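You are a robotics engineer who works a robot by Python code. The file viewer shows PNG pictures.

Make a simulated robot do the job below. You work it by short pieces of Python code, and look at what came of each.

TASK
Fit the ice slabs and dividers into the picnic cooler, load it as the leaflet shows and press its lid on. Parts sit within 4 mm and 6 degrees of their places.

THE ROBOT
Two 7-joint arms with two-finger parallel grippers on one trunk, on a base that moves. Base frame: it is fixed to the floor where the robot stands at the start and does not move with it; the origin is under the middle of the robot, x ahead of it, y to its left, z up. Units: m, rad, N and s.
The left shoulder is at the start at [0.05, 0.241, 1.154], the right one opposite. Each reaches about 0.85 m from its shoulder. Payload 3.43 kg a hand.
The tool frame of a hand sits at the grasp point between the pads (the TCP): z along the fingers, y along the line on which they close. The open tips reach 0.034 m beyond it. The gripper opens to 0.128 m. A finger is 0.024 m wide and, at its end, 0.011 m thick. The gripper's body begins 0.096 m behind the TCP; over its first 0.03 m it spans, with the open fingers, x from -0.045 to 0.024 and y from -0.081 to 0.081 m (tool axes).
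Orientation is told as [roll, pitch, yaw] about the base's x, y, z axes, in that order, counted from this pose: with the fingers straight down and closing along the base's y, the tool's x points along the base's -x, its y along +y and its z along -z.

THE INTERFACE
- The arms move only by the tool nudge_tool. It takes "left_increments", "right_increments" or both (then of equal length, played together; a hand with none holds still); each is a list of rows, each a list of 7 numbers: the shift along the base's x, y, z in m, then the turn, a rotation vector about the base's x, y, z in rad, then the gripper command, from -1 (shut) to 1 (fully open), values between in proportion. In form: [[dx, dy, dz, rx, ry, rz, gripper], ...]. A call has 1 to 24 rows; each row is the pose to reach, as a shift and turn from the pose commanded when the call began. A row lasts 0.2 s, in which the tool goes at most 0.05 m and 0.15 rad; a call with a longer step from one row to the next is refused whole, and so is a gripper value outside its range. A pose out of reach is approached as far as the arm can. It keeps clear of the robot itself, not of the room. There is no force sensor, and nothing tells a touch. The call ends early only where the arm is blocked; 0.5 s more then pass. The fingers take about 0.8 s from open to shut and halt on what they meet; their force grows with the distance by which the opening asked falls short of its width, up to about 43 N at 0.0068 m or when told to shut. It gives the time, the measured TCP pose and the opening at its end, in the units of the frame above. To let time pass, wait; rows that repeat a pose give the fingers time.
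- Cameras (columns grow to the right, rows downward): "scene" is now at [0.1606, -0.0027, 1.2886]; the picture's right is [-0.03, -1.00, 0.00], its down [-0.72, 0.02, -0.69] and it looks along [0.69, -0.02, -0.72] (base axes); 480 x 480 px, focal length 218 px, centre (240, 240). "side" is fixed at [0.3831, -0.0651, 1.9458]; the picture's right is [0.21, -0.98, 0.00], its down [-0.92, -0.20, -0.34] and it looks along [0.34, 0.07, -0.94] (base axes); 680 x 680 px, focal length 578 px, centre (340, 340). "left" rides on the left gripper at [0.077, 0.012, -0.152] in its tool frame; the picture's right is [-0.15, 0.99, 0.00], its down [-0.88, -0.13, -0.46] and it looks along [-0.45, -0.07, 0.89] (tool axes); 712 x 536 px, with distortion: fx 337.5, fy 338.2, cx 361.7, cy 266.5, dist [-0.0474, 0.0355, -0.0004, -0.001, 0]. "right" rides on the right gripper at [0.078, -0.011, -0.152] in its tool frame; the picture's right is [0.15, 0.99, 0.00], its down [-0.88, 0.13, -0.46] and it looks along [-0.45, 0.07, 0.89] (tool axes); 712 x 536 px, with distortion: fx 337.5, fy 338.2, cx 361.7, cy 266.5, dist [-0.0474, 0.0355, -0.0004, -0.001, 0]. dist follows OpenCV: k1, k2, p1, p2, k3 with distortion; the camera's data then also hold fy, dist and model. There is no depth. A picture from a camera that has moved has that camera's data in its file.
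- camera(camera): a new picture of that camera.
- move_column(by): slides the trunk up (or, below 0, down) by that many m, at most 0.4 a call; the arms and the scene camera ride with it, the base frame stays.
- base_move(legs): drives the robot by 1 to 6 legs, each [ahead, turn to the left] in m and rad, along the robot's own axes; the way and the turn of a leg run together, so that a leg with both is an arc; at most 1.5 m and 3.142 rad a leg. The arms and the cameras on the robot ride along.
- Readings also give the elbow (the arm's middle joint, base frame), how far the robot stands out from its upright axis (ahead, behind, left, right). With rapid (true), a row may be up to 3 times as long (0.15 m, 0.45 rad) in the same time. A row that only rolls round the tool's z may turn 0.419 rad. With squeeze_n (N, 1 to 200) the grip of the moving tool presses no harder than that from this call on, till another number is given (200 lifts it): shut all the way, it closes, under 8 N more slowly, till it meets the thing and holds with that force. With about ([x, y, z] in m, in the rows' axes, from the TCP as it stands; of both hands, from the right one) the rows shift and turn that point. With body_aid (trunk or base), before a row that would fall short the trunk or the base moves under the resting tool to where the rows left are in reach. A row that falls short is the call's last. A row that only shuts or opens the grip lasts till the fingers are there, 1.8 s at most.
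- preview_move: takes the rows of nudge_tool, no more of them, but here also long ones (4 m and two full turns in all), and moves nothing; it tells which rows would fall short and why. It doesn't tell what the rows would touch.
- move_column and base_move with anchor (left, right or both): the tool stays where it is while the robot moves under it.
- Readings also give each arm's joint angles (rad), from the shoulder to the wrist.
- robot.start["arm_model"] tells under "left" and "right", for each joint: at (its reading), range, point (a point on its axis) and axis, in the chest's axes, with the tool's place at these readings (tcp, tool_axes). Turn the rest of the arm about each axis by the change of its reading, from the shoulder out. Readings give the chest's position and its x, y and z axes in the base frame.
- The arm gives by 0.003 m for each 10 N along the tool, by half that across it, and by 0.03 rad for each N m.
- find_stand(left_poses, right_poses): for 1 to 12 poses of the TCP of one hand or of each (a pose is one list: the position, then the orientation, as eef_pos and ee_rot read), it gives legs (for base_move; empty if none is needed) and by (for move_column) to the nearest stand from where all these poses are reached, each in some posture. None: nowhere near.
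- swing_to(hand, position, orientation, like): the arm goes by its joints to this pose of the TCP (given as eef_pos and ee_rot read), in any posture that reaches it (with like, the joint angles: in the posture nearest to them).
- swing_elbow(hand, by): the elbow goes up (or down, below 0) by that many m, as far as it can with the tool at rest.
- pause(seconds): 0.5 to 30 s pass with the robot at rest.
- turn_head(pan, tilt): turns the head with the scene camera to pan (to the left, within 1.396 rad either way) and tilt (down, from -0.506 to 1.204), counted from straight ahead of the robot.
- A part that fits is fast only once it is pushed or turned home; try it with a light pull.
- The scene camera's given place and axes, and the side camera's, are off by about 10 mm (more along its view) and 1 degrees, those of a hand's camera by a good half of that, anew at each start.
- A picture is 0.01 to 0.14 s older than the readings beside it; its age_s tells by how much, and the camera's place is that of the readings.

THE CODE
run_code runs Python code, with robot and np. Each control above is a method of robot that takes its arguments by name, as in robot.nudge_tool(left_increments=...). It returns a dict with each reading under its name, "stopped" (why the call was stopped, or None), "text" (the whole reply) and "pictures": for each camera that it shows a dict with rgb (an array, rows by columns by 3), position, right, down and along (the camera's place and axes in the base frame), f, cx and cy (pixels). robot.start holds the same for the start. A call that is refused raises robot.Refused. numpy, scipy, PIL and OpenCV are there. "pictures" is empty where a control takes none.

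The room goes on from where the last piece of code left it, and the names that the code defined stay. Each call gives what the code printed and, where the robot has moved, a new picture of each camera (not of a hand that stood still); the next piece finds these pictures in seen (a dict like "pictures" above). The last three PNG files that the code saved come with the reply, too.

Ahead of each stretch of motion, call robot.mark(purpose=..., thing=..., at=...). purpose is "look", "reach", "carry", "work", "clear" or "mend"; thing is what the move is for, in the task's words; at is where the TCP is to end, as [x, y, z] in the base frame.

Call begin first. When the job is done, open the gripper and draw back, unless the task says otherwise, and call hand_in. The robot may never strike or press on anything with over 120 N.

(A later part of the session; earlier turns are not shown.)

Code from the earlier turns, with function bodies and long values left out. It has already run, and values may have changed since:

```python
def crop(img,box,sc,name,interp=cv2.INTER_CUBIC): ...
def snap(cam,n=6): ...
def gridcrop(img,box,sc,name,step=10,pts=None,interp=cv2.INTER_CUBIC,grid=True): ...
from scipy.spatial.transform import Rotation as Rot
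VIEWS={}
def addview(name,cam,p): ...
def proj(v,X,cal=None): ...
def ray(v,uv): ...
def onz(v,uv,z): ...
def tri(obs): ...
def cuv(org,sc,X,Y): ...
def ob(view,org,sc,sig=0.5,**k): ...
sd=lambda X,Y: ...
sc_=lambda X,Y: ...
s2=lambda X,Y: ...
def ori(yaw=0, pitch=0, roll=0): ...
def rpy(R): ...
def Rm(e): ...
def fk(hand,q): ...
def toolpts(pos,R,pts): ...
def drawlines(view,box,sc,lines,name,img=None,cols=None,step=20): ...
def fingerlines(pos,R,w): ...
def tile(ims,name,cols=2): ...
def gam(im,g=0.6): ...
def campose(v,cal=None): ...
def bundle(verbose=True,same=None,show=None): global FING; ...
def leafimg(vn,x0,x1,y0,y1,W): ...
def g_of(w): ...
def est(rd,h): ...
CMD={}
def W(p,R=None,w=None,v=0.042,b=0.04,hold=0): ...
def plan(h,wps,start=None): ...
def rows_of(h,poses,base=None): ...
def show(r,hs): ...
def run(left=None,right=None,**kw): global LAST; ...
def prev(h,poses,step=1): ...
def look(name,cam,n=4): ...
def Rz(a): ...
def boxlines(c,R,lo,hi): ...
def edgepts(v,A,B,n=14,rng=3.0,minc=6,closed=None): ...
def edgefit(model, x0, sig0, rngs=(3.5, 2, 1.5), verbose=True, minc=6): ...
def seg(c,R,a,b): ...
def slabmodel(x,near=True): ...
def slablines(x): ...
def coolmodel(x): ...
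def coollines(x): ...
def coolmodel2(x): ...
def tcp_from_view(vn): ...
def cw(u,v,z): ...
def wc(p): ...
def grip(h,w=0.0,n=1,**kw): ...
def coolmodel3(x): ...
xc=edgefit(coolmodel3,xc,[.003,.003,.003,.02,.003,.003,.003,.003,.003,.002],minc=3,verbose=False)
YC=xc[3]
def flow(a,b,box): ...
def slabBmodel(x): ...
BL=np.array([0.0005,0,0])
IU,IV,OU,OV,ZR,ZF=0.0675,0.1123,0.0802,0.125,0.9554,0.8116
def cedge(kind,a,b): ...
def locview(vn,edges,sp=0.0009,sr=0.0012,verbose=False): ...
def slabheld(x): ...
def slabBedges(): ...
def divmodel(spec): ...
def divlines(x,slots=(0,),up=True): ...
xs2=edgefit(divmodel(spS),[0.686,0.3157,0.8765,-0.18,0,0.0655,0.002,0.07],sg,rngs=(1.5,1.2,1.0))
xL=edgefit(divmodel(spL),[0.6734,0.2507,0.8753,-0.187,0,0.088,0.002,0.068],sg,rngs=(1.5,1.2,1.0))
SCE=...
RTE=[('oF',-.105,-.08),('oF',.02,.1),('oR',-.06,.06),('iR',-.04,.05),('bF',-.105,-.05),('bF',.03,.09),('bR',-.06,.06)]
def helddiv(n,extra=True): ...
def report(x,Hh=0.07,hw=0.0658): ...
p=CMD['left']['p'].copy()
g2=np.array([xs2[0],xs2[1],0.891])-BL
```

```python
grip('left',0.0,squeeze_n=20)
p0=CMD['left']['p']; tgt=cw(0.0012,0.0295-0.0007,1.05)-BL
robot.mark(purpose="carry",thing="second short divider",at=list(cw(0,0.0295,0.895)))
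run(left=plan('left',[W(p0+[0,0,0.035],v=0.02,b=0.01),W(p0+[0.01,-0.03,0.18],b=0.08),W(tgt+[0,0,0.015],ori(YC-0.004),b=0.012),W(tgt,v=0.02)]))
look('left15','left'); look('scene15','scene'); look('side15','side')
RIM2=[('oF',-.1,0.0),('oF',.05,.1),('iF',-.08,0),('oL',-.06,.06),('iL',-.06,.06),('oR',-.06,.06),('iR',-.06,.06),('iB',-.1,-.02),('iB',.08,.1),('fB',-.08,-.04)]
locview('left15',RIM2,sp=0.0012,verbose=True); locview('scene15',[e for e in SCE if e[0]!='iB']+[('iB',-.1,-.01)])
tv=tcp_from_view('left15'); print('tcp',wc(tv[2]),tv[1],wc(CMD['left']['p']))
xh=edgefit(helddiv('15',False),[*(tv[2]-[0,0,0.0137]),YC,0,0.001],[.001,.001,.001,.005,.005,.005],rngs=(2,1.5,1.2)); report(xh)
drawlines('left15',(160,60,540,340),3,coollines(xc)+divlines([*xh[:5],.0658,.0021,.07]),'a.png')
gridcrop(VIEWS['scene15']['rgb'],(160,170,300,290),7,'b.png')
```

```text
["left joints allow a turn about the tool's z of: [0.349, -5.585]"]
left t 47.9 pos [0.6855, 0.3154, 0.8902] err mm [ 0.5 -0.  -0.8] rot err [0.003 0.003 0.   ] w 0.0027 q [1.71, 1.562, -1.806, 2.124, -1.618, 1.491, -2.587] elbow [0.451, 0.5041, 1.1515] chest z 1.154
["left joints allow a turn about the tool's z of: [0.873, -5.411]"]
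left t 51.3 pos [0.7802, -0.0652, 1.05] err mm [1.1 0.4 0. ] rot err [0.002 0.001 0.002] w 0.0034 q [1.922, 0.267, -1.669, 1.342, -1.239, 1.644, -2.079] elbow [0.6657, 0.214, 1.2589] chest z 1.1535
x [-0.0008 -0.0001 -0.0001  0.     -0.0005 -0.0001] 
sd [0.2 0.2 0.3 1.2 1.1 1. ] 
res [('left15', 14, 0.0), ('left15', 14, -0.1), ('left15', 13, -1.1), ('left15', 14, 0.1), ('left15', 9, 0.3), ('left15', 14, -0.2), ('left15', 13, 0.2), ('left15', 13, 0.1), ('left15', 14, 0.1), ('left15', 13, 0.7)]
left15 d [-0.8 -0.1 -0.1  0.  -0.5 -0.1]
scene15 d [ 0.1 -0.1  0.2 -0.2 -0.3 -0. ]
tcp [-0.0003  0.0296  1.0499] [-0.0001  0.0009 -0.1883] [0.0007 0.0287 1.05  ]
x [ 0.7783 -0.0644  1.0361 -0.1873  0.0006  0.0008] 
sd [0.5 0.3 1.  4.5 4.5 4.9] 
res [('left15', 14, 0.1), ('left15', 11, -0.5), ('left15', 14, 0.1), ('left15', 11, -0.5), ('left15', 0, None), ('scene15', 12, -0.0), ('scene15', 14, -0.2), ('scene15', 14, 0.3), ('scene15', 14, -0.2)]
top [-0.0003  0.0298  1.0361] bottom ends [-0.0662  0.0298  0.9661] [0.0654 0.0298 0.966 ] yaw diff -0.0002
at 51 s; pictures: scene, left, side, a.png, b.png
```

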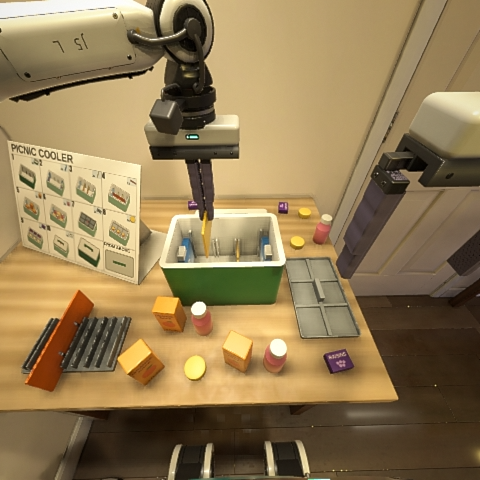

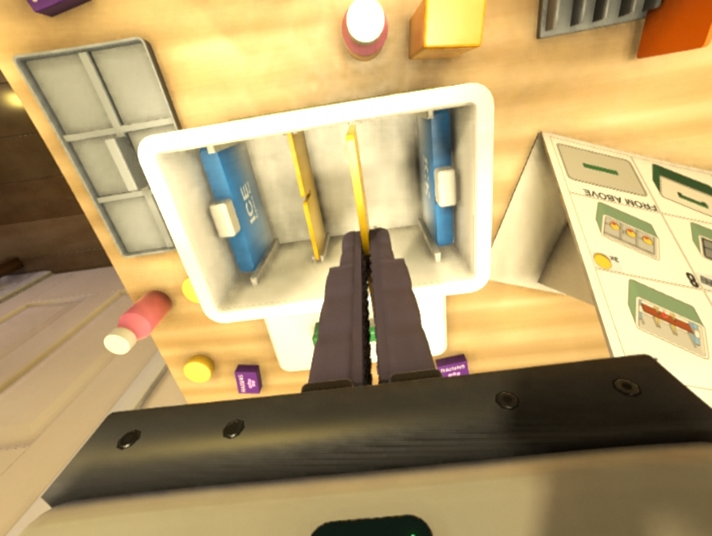

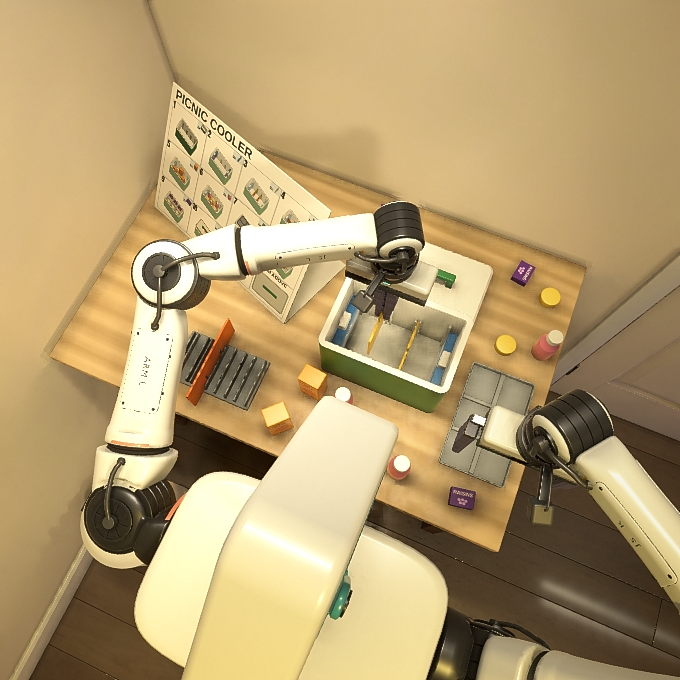

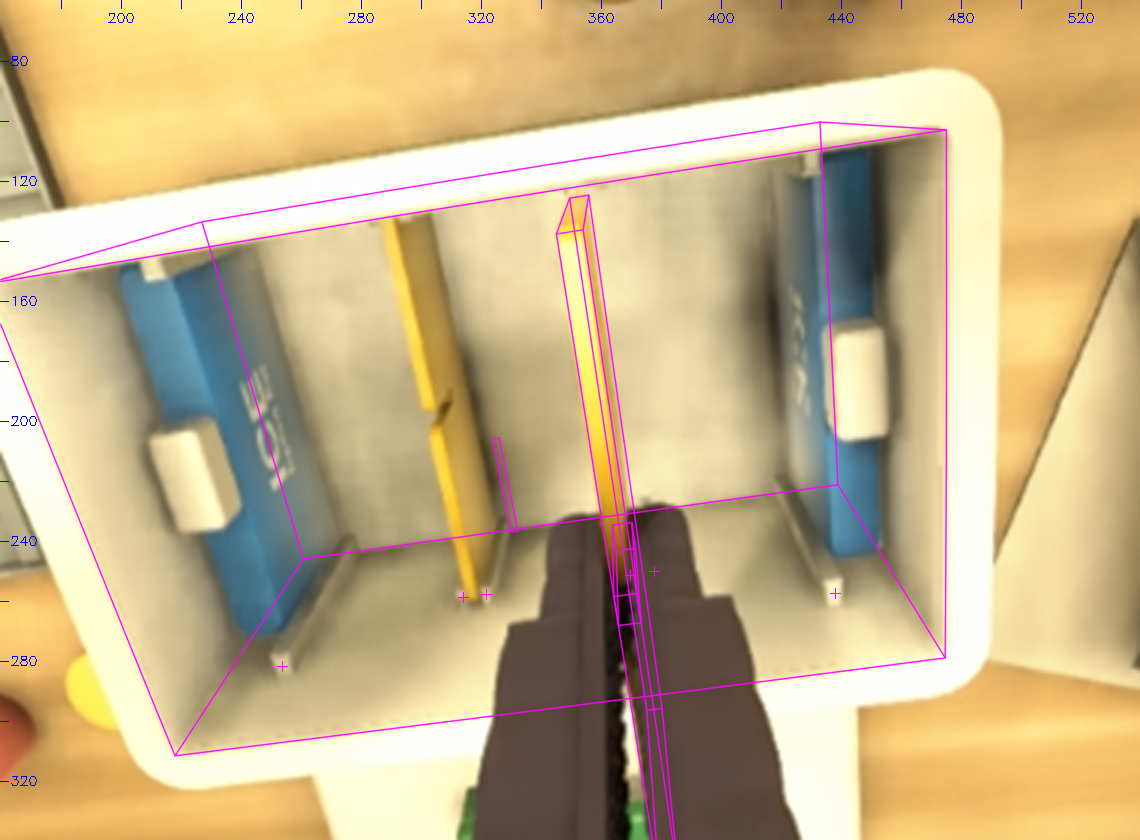

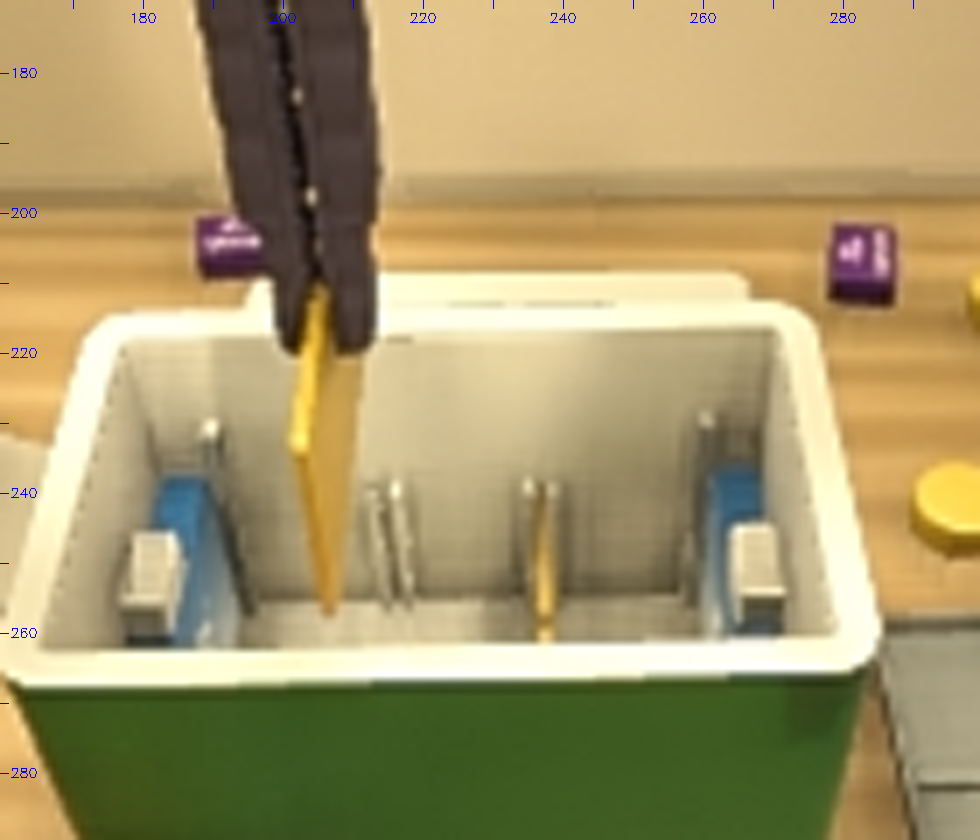

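```python
p=CMD['left']['p']+Rz(YC)@np.array([0.0002,-0.0002,0])
robot.mark(purpose="carry",thing="second short divider",at=[p[0],p[1],0.894])
r=run(left=plan('left',[W([p[0],p[1],1.035],v=0.012),W([p[0],p[1],0.972],v=0.022),W([p[0],p[1],0.956],v=0.01)]))
look('left16','left'); d=flow('left12','left16',(340,215,385,265)); print(d)
if abs(r['left_eef_pos'][2]-0.956)<0.0025 and np.abs(d[0]).max()<1.5:
    robot.mark(purpose="work",thing="second short divider",at=[p[0],p[1],0.894])
    r=run(left=plan('left',[W([p[0],p[1],0.905],v=0.02),W([p[0],p[1],0.8915],v=0.008)]))
look('left17','left'); look('right17','right'); look('scene17','scene')
gridcrop(VIEWS['left17']['rgb'],(150,100,560,380),3,'a.png')
gridcrop(VIEWS['right17']['rgb'],(400,280,560,430),5,'c.png')
```

```text
["left joints allow a turn about the tool's z of: [0.873, -5.411]"]
left t 53.3 pos [0.78, -0.065, 0.9551] err mm [ 0.7  0.9 -0.9] rot err [0.    0.002 0.003] w 0.0034 q [1.775, 0.286, -1.742, 1.428, -1.36, 1.492, -2.033] elbow [0.6806, 0.22, 1.2111] chest z 1.1535
(array([ 0.38, -0.18], dtype=float32), 0.964)
["left joints allow a turn about the tool's z of: [0.873, -5.236]"]
left t 54.6 pos [0.7803, -0.0663, 0.8974] err mm [ 1.  -0.4  5.9] rot err [0.    0.002 0.003] w 0.0034 q [1.689, 0.276, -1.812, 1.424, -1.422, 1.386, -2.028] elbow [0.6799, 0.2096, 1.1882] chest z 1.1541
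at 55 s; pictures: scene, left, side, a.png, c.png
```

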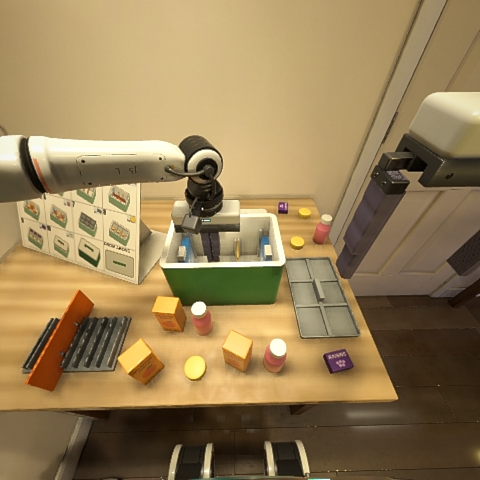

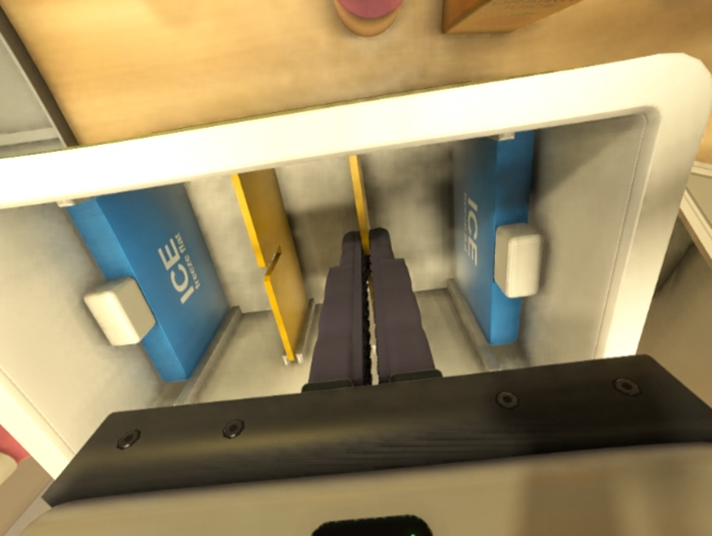

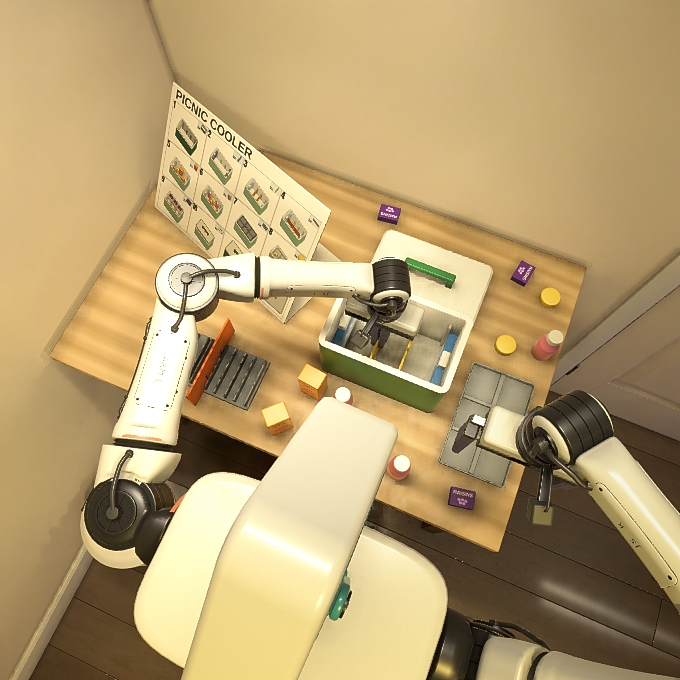

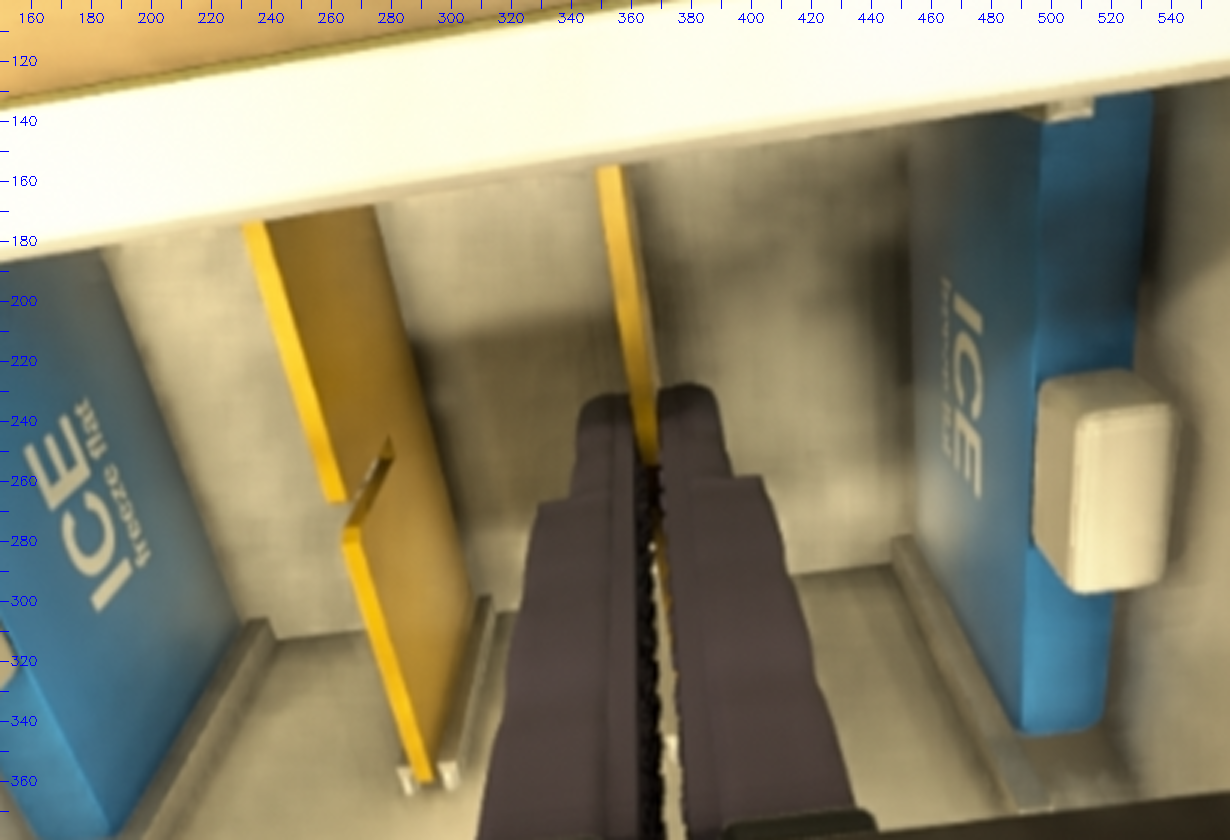

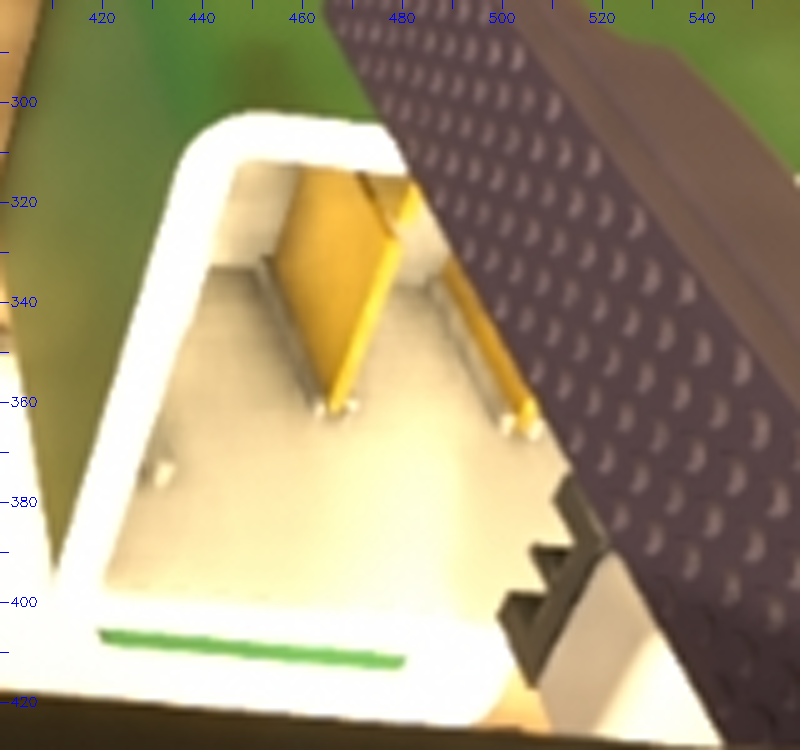

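```python
p=CMD['left']['p'].copy()
robot.mark(purpose="clear",thing="second short divider",at=[p[0],p[1],0.896])
run(left=[dict(CMD['left'],p=np.array([p[0],p[1],0.896]),w=0.022)]*3)
g3=np.array([xL[0],xL[1],0.891])-BL
robot.mark(purpose="reach",thing="long divider",at=list(g3))
run(left=plan('left',[W([p[0],p[1],1.03],v=0.035,b=0.035),W([g3[0],g3[1],1.02],ori(YC-0.001),0.022,b=0.06),W(g3,v=0.028)]))
look('left18','left'); look('scene18','scene'); look('side18','side'); look('right18','right')
drawlines('left18',(240,60,500,400),3,divlines(xL,(-.0295,.0295),False),'a.png')
def placed(u,v): return [*cw(u,v,ZF+0.07),YC,0,.0658,.0021,.07]
drawlines('side18',(305,260,485,410),6,divlines(placed(0,.0296))+divlines(placed(0,-.0296)),'b.png')
drawlines('left17',(200,150,340,380),5,divlines(placed(0,-.0296)),'c.png')
```

```text
["left joints allow a turn about the tool's z of: [0.873, -5.236]"]
left t 55.5 pos [0.7788, -0.0667, 0.8949] err mm [-0.5 -0.8 -1.1] rot err [0.001 0.004 0.001] w 0.0224 q [1.688, 0.276, -1.813, 1.431, -1.424, 1.382, -2.021] elbow [0.6871, 0.2126, 1.1852] chest z 1.1539
["left joints allow a turn about the tool's z of: [0.524, -5.236]"]
left t 59.3 pos [0.6722, 0.2514, 0.8926] err mm [-0.5  0.4  1.6] rot err [-0.002  0.002 -0.002] w 0.0224 q [1.758, 1.424, -1.871, 2.236, -1.62, 1.464, -2.34] elbow [0.4916, 0.4897, 1.1599] chest z 1.1543
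at 59 s; pictures: scene, left, side, a.png, b.png, c.png
```

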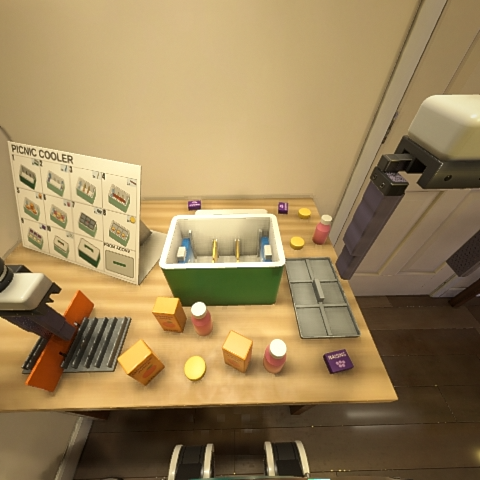

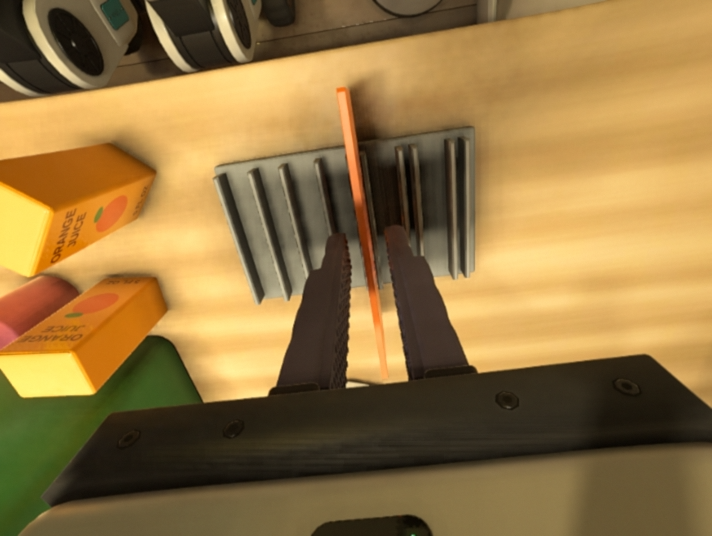

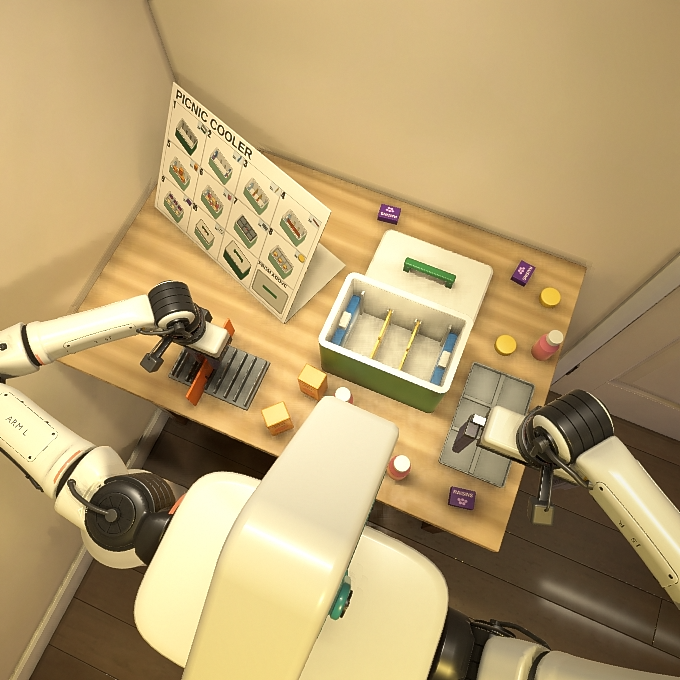

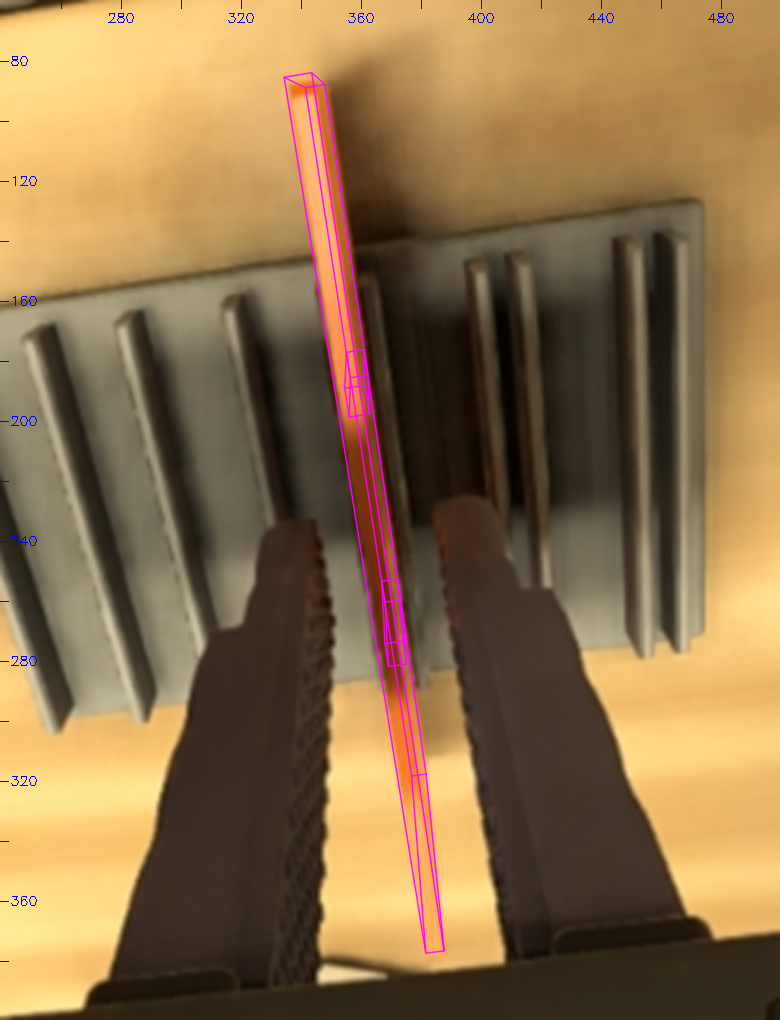

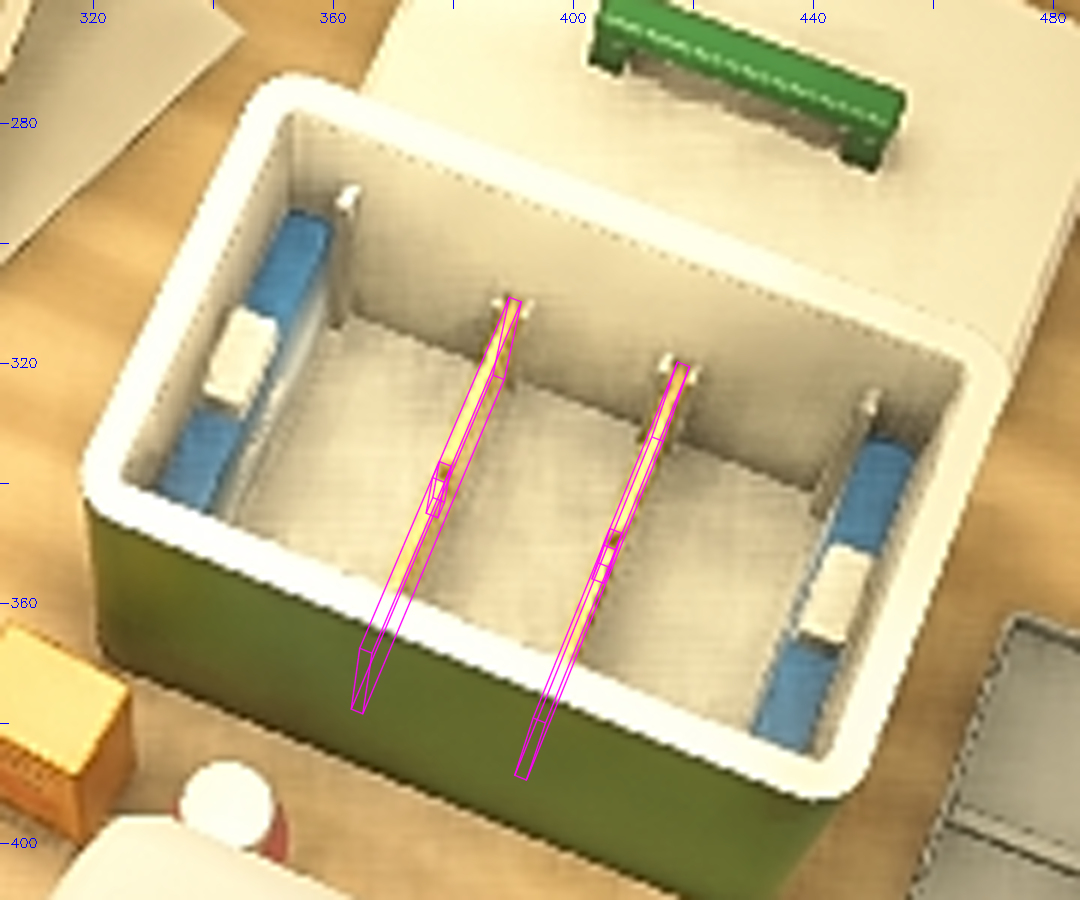

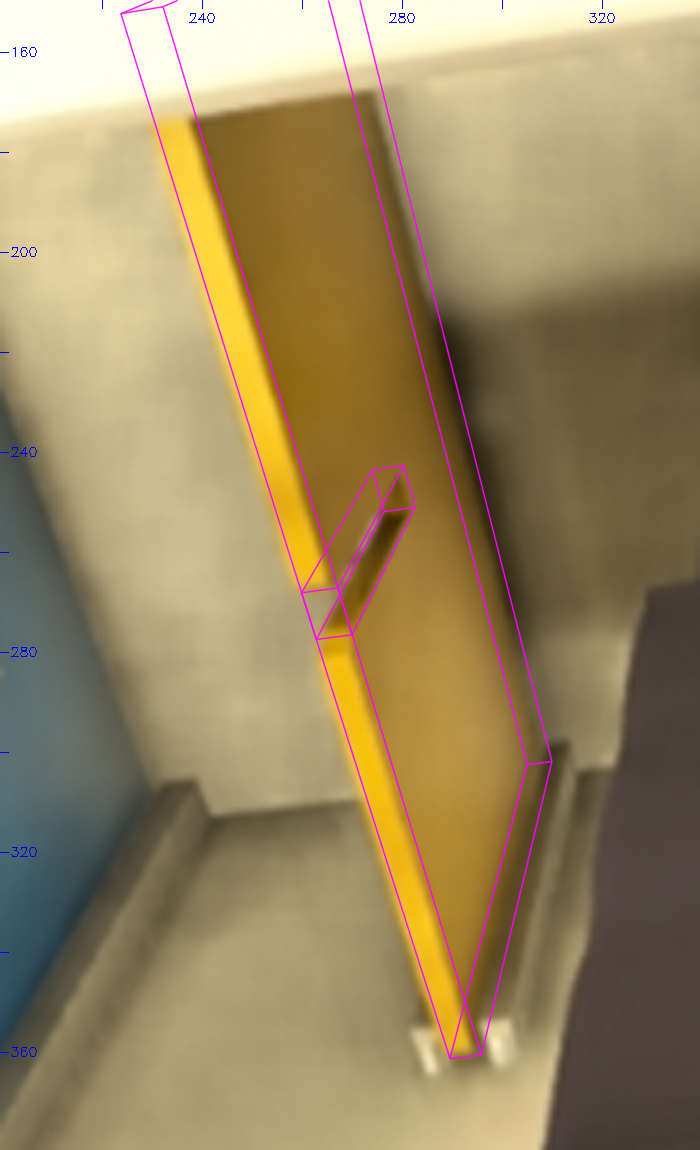

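```python
grip('left',0.0,squeeze_n=20)
p0=CMD['left']['p']; tgt=cw(0,0,0.978)-np.array([0.0004,0,0])
robot.mark(purpose="carry",thing="long divider",at=list(cw(0,0,0.895)))
pl=plan('left',[W(p0+[0,0,0.05],v=0.022,b=0.01),W(p0+[0.005,-0.02,0.18],ori(YC+0.15),b=0.07),W([tgt[0],tgt[1],1.075],ori(YC+np.pi/2-0.002),b=0.025),W(tgt,v=0.025)])
prev('left',pl)
run(left=pl)
look('left19','left'); look('scene19','scene'); look('side19','side'); look('right19','right')
gridcrop(VIEWS['left19']['rgb'],(220,20,520,340),4,'a.png')
gridcrop(VIEWS['scene19']['rgb'],(160,200,300,290),9,'b.png')
gridcrop(VIEWS['right19']['rgb'],(400,280,640,430),5,'c.png')
```

```text
["left joints allow a turn about the tool's z of: [0.524, -5.236]"]
left t 60.9 pos [0.6741, 0.2504, 0.8928] err mm [ 1.4 -0.6  1.8] rot err [-0.002  0.    -0.002] w 0.0027 q [1.756, 1.421, -1.869, 2.234, -1.62, 1.463, -2.339] elbow [0.4963, 0.4918, 1.1608] chest z 1.1543
20 rows: every row is in reach
["left joints allow a turn about the tool's z of: [2.443, -3.84]"]
left t 65.3 pos [0.7748, -0.094, 0.9777] err mm [ 2.1 -0.3 -0.3] rot err [ 0.003 -0.004 -0.001] w 0.003 q [1.909, 0.18, -1.868, 1.354, -1.196, 1.429, -0.482] elbow [0.6722, 0.1848, 1.2525] chest z 1.1528
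at 65 s; pictures: scene, left, side, a.png, b.png, c.png
```

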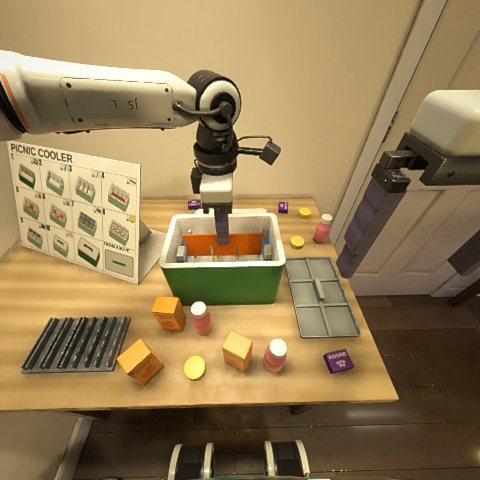

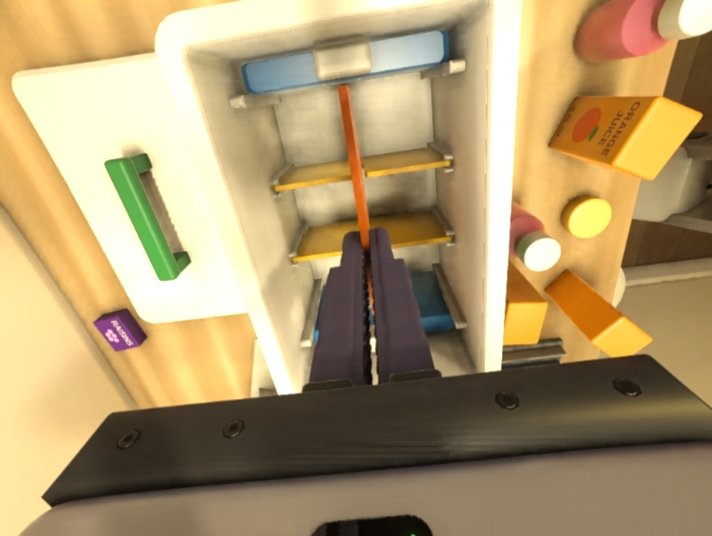

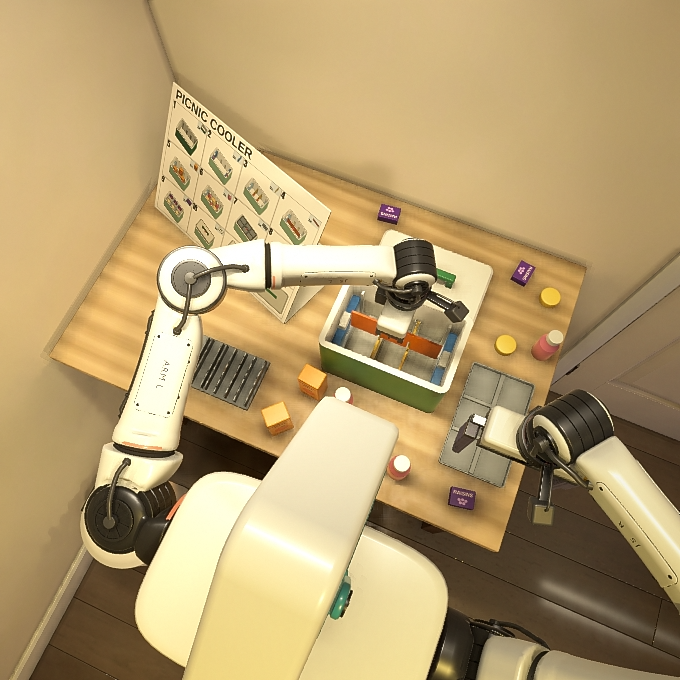

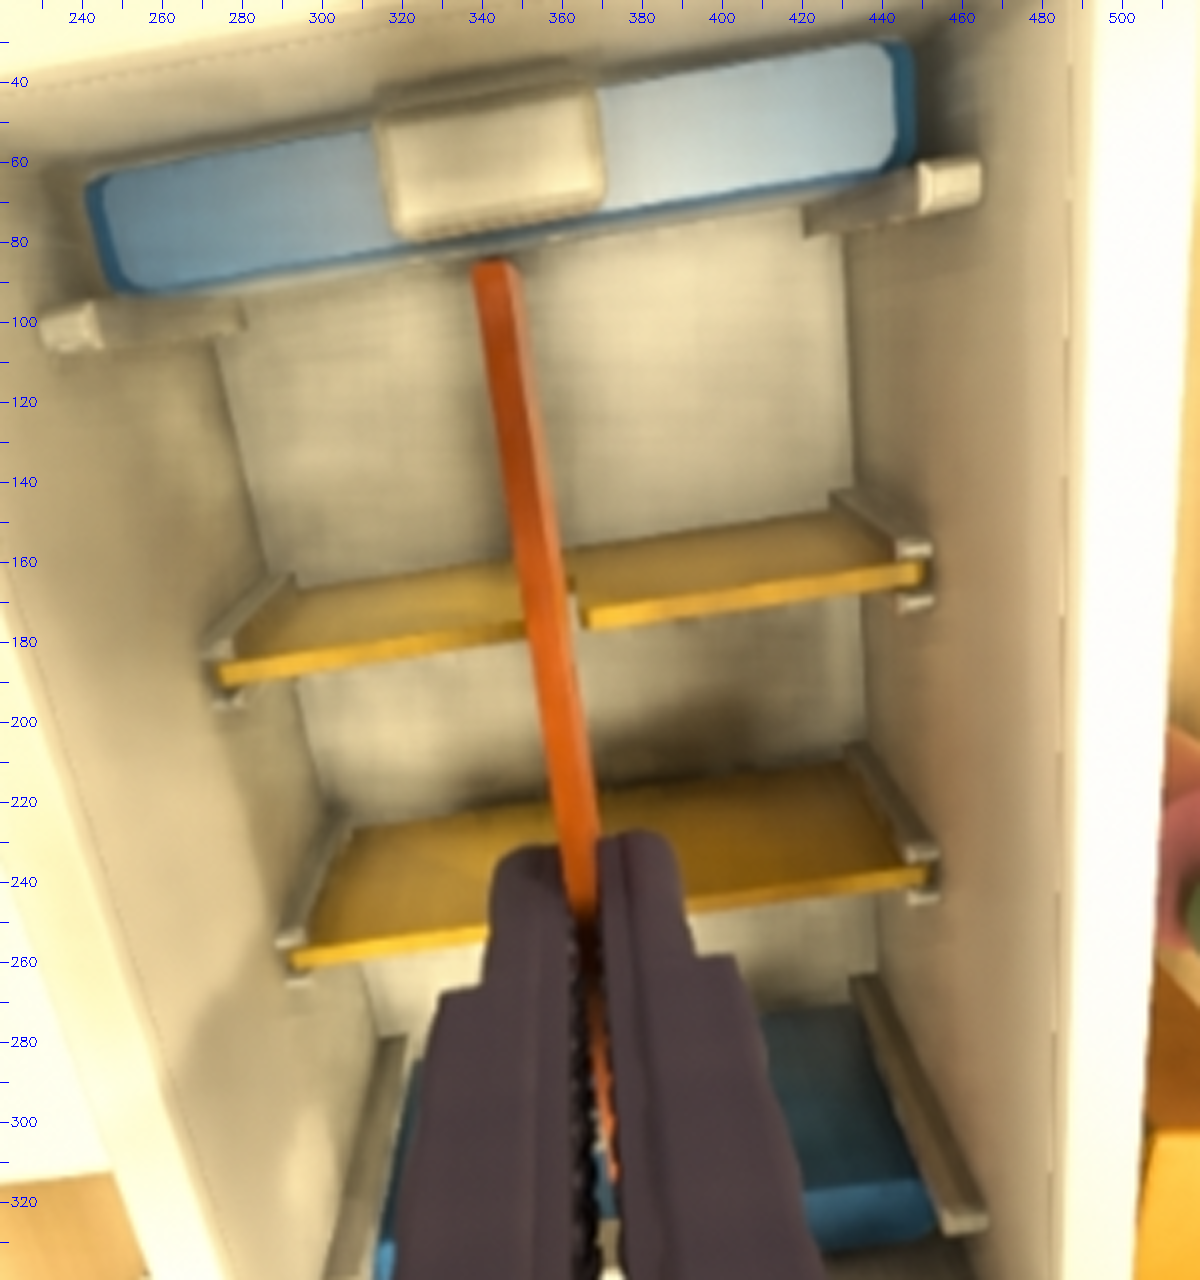

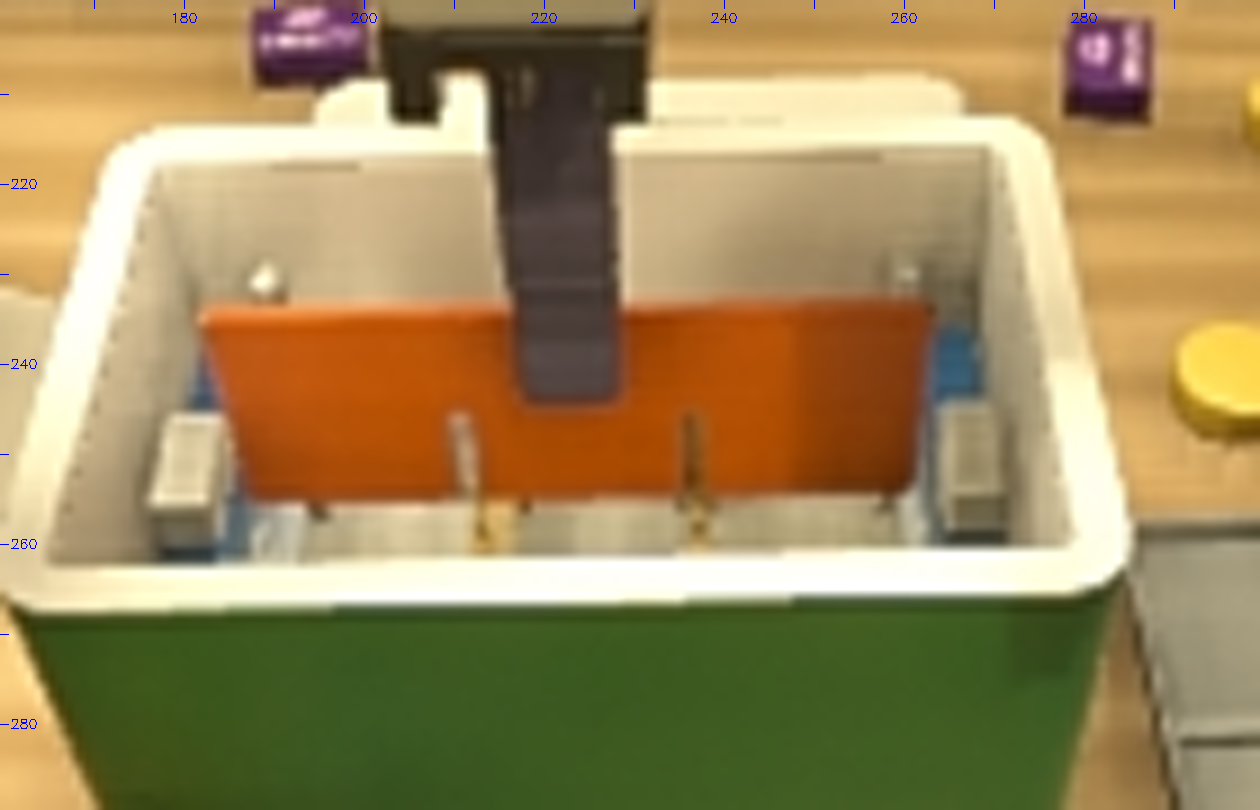

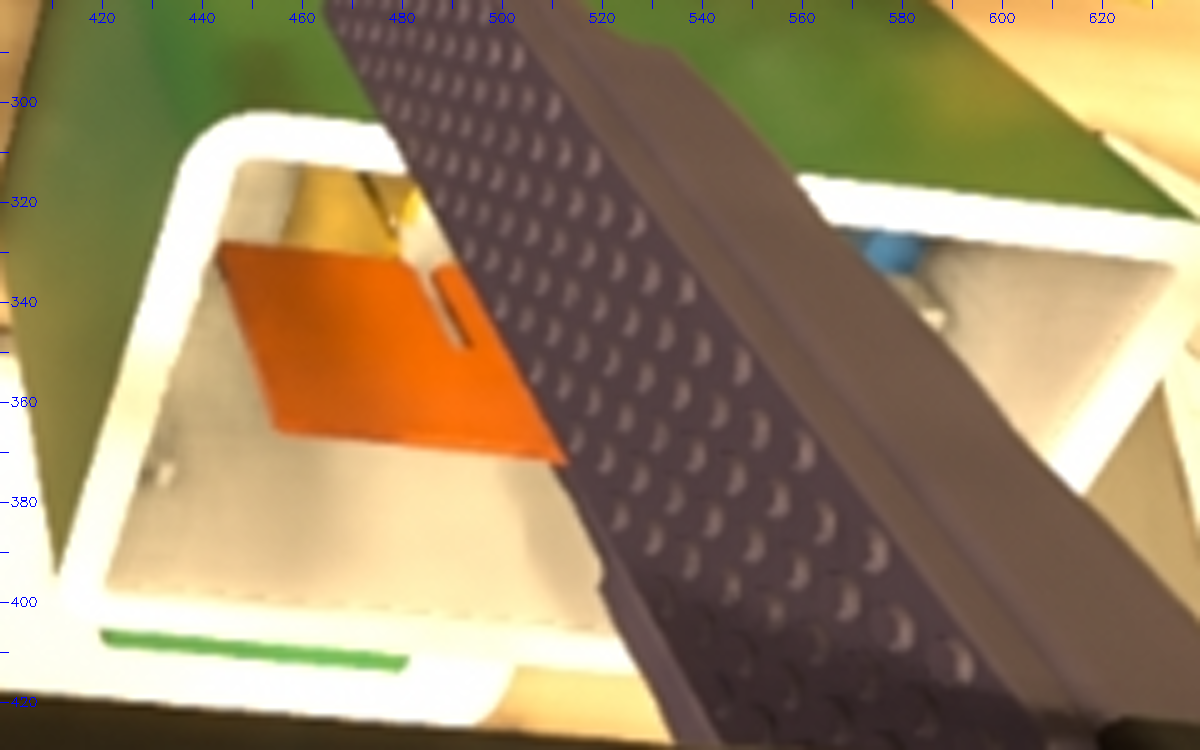

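```python
locview('left19',[('oF',-.1,.05),('iF',-.1,.05),('iB',-.1,.05),('oB',-.12,-.1),('oR',0,.06),('iR',-.02,.06),('fB',-.08,-.04),('fF',-.08,-.04),('fF',-.02,.02),('fB',-.02,.02)],sp=0.0012,verbose=True)
locview('scene19',[e for e in SCE if e[0] not in('iB','fB')]+[('iB',-.1,-.03),('iB',.04,.1)]); locview('right19',RTE)
def shortm(x):
    E=[]
    for k in (0,1):
        c=cw(x[2*k],x[2*k+1],ZF+.07); R=Rz(YC)
        for s in (-1,1):
            for t in (-1,1): E.append(('left19',)+seg(c,R,[s*.022,t*.0021,0],[s*.058,t*.0021,0]))
    return E
xs=edgefit(shortm,[0,.0296,0,-.0296],[.001]*4,rngs=(2,1.5,1.2))
print('ends',[wc(onz('left19',cuv((220,20),4,*q),ZF+.07)) for q in ((218,677),(923,571),(291,960),(926,873))],'slot edge',wc(onz('left19',cuv((220,20),4,582,618),ZF+.07)))
def longm(x):
    c=np.array(x[:3]); R=Rz(x[3])@Rot.from_rotvec([x[4],x[5],0]).as_matrix(); hw,ht,Hh=0.0881,0.0021,0.07; E=[]
    def e(v,a,b,w=1): E.append((v+'19',)+seg(c,R,a,b)+(w,))
    e('left',[-.08,-ht,0],[-.02,-ht,0]); e('left',[-.07,ht,-Hh],[-.02,ht,-Hh]); e('left',[-hw,-.001,-Hh],[-hw,.001,-Hh],.5)
    for s in (-1,1):
        e('scene',[s*hw,ht,-.005],[s*hw,ht,-.06],.7); e('scene',[s*.02,-ht,0],[s*.08,-ht,0],.5); e('scene',[s*.04,ht,-Hh],[s*.08,ht,-Hh],.5)
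    e('right',[-hw,-ht,-.005],[-hw,-ht,-.06]); e('right',[-.085,-ht,0],[-.045,-ht,0]); e('right',[-.08,ht,-Hh],[-.04,ht,-Hh])
    return E
tv=tcp_from_view('left19'); print('tcp',wc(tv[2]),tv[1],wc(CMD['left']['p']))
xh=edgefit(longm,[*(tv[2]-[0,0,0.0155]),tv[1][2],0,0.0],[.001,.001,.001,.004,.005,.005],rngs=(2,1.5,1.2)); report(xh,hw=0.0296)
LLh=divlines([*xh[:5],.0881,.0021,.07],(-.0296,.0296),False)
drawlines('left19',(250,60,480,280),4,LLh+divlines(placed(0,.0296))+divlines(placed(0,-.0296)),'a.png')
drawlines('scene19',(170,220,280,270),10,LLh,'b.png')
drawlines('right19',(430,300,530,390),9,LLh+divlines(placed(0,-.0296)),'c.png')
```

```text
x [-0.0001 -0.0002  0.0008 -0.0001 -0.0001  0.0002] 
sd [0.2 0.1 0.3 1.2 1.1 1.1] 
res [('left19', 14, -0.3), ('left19', 14, 0.4), ('left19', 9, -1.0), ('left19', 13, 0.3), ('left19', 0, None), ('left19', 14, 0.0), ('left19', 14, 0.1), ('left19', 0, None), ('left19', 3, -1.3), ('left19', 10, 0.2)]
left19 d [-0.1 -0.2  0.8 -0.1 -0.1  0.2]
scene19 d [ 0.2 -0.1  0.1 -0.1 -0.3 -0.1]
right19 d [-0.8  0.8 -0.6  0.2  0.1  0.5]
x [-0.      0.0298 -0.     -0.0294] 
sd [1.  0.2 1.  0.2] 
res [('left19', 14, -0.2), ('left19', 14, 0.3), ('left19', 13, 0.2), ('left19', 12, -0.3), ('left19', 14, -0.4), ('left19', 14, 0.3), ('left19', 14, 0.4), ('left19', 14, -0.4)]
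ends [array([ 0.0653, -0.0292,  0.8816]), array([-0.0652, -0.0296,  0.8816]), array([0.0656, 0.0298, 0.8816]), array([-0.0641,  0.0294,  0.8816])] slot edge [-0.0032 -0.03    0.8816]
tcp [0.0002 0.0004 0.9785] [-0.0034 -0.0021  1.3819] [-0.0004 -0.0001  0.978 ]
x [ 0.7735 -0.0926  0.9636  1.3811 -0.0064  0.0004] 
sd [0.3 0.4 0.5 3.5 3.3 4.6] 
res [('left19', 14, 0.2), ('left19', 14, -0.2), ('left19', 0, None), ('scene19', 14, -0.2), ('scene19', 14, -0.2), ('scene19', 14, 0.4), ('scene19', 14, 0.5), ('scene19', 13, 0.7), ('scene19', 13, -0.4), ('right19', 14, -0.1), ('right19', 14, 0.1), ('right19', 14, -0.4)]
top [0.0002 0.0012 0.9636] bottom ends [ 0.0006 -0.0284  0.8936] [0.0007 0.0308 0.8936] yaw diff 1.5682
at 65 s; pictures: a.png, b.png, c.png
```

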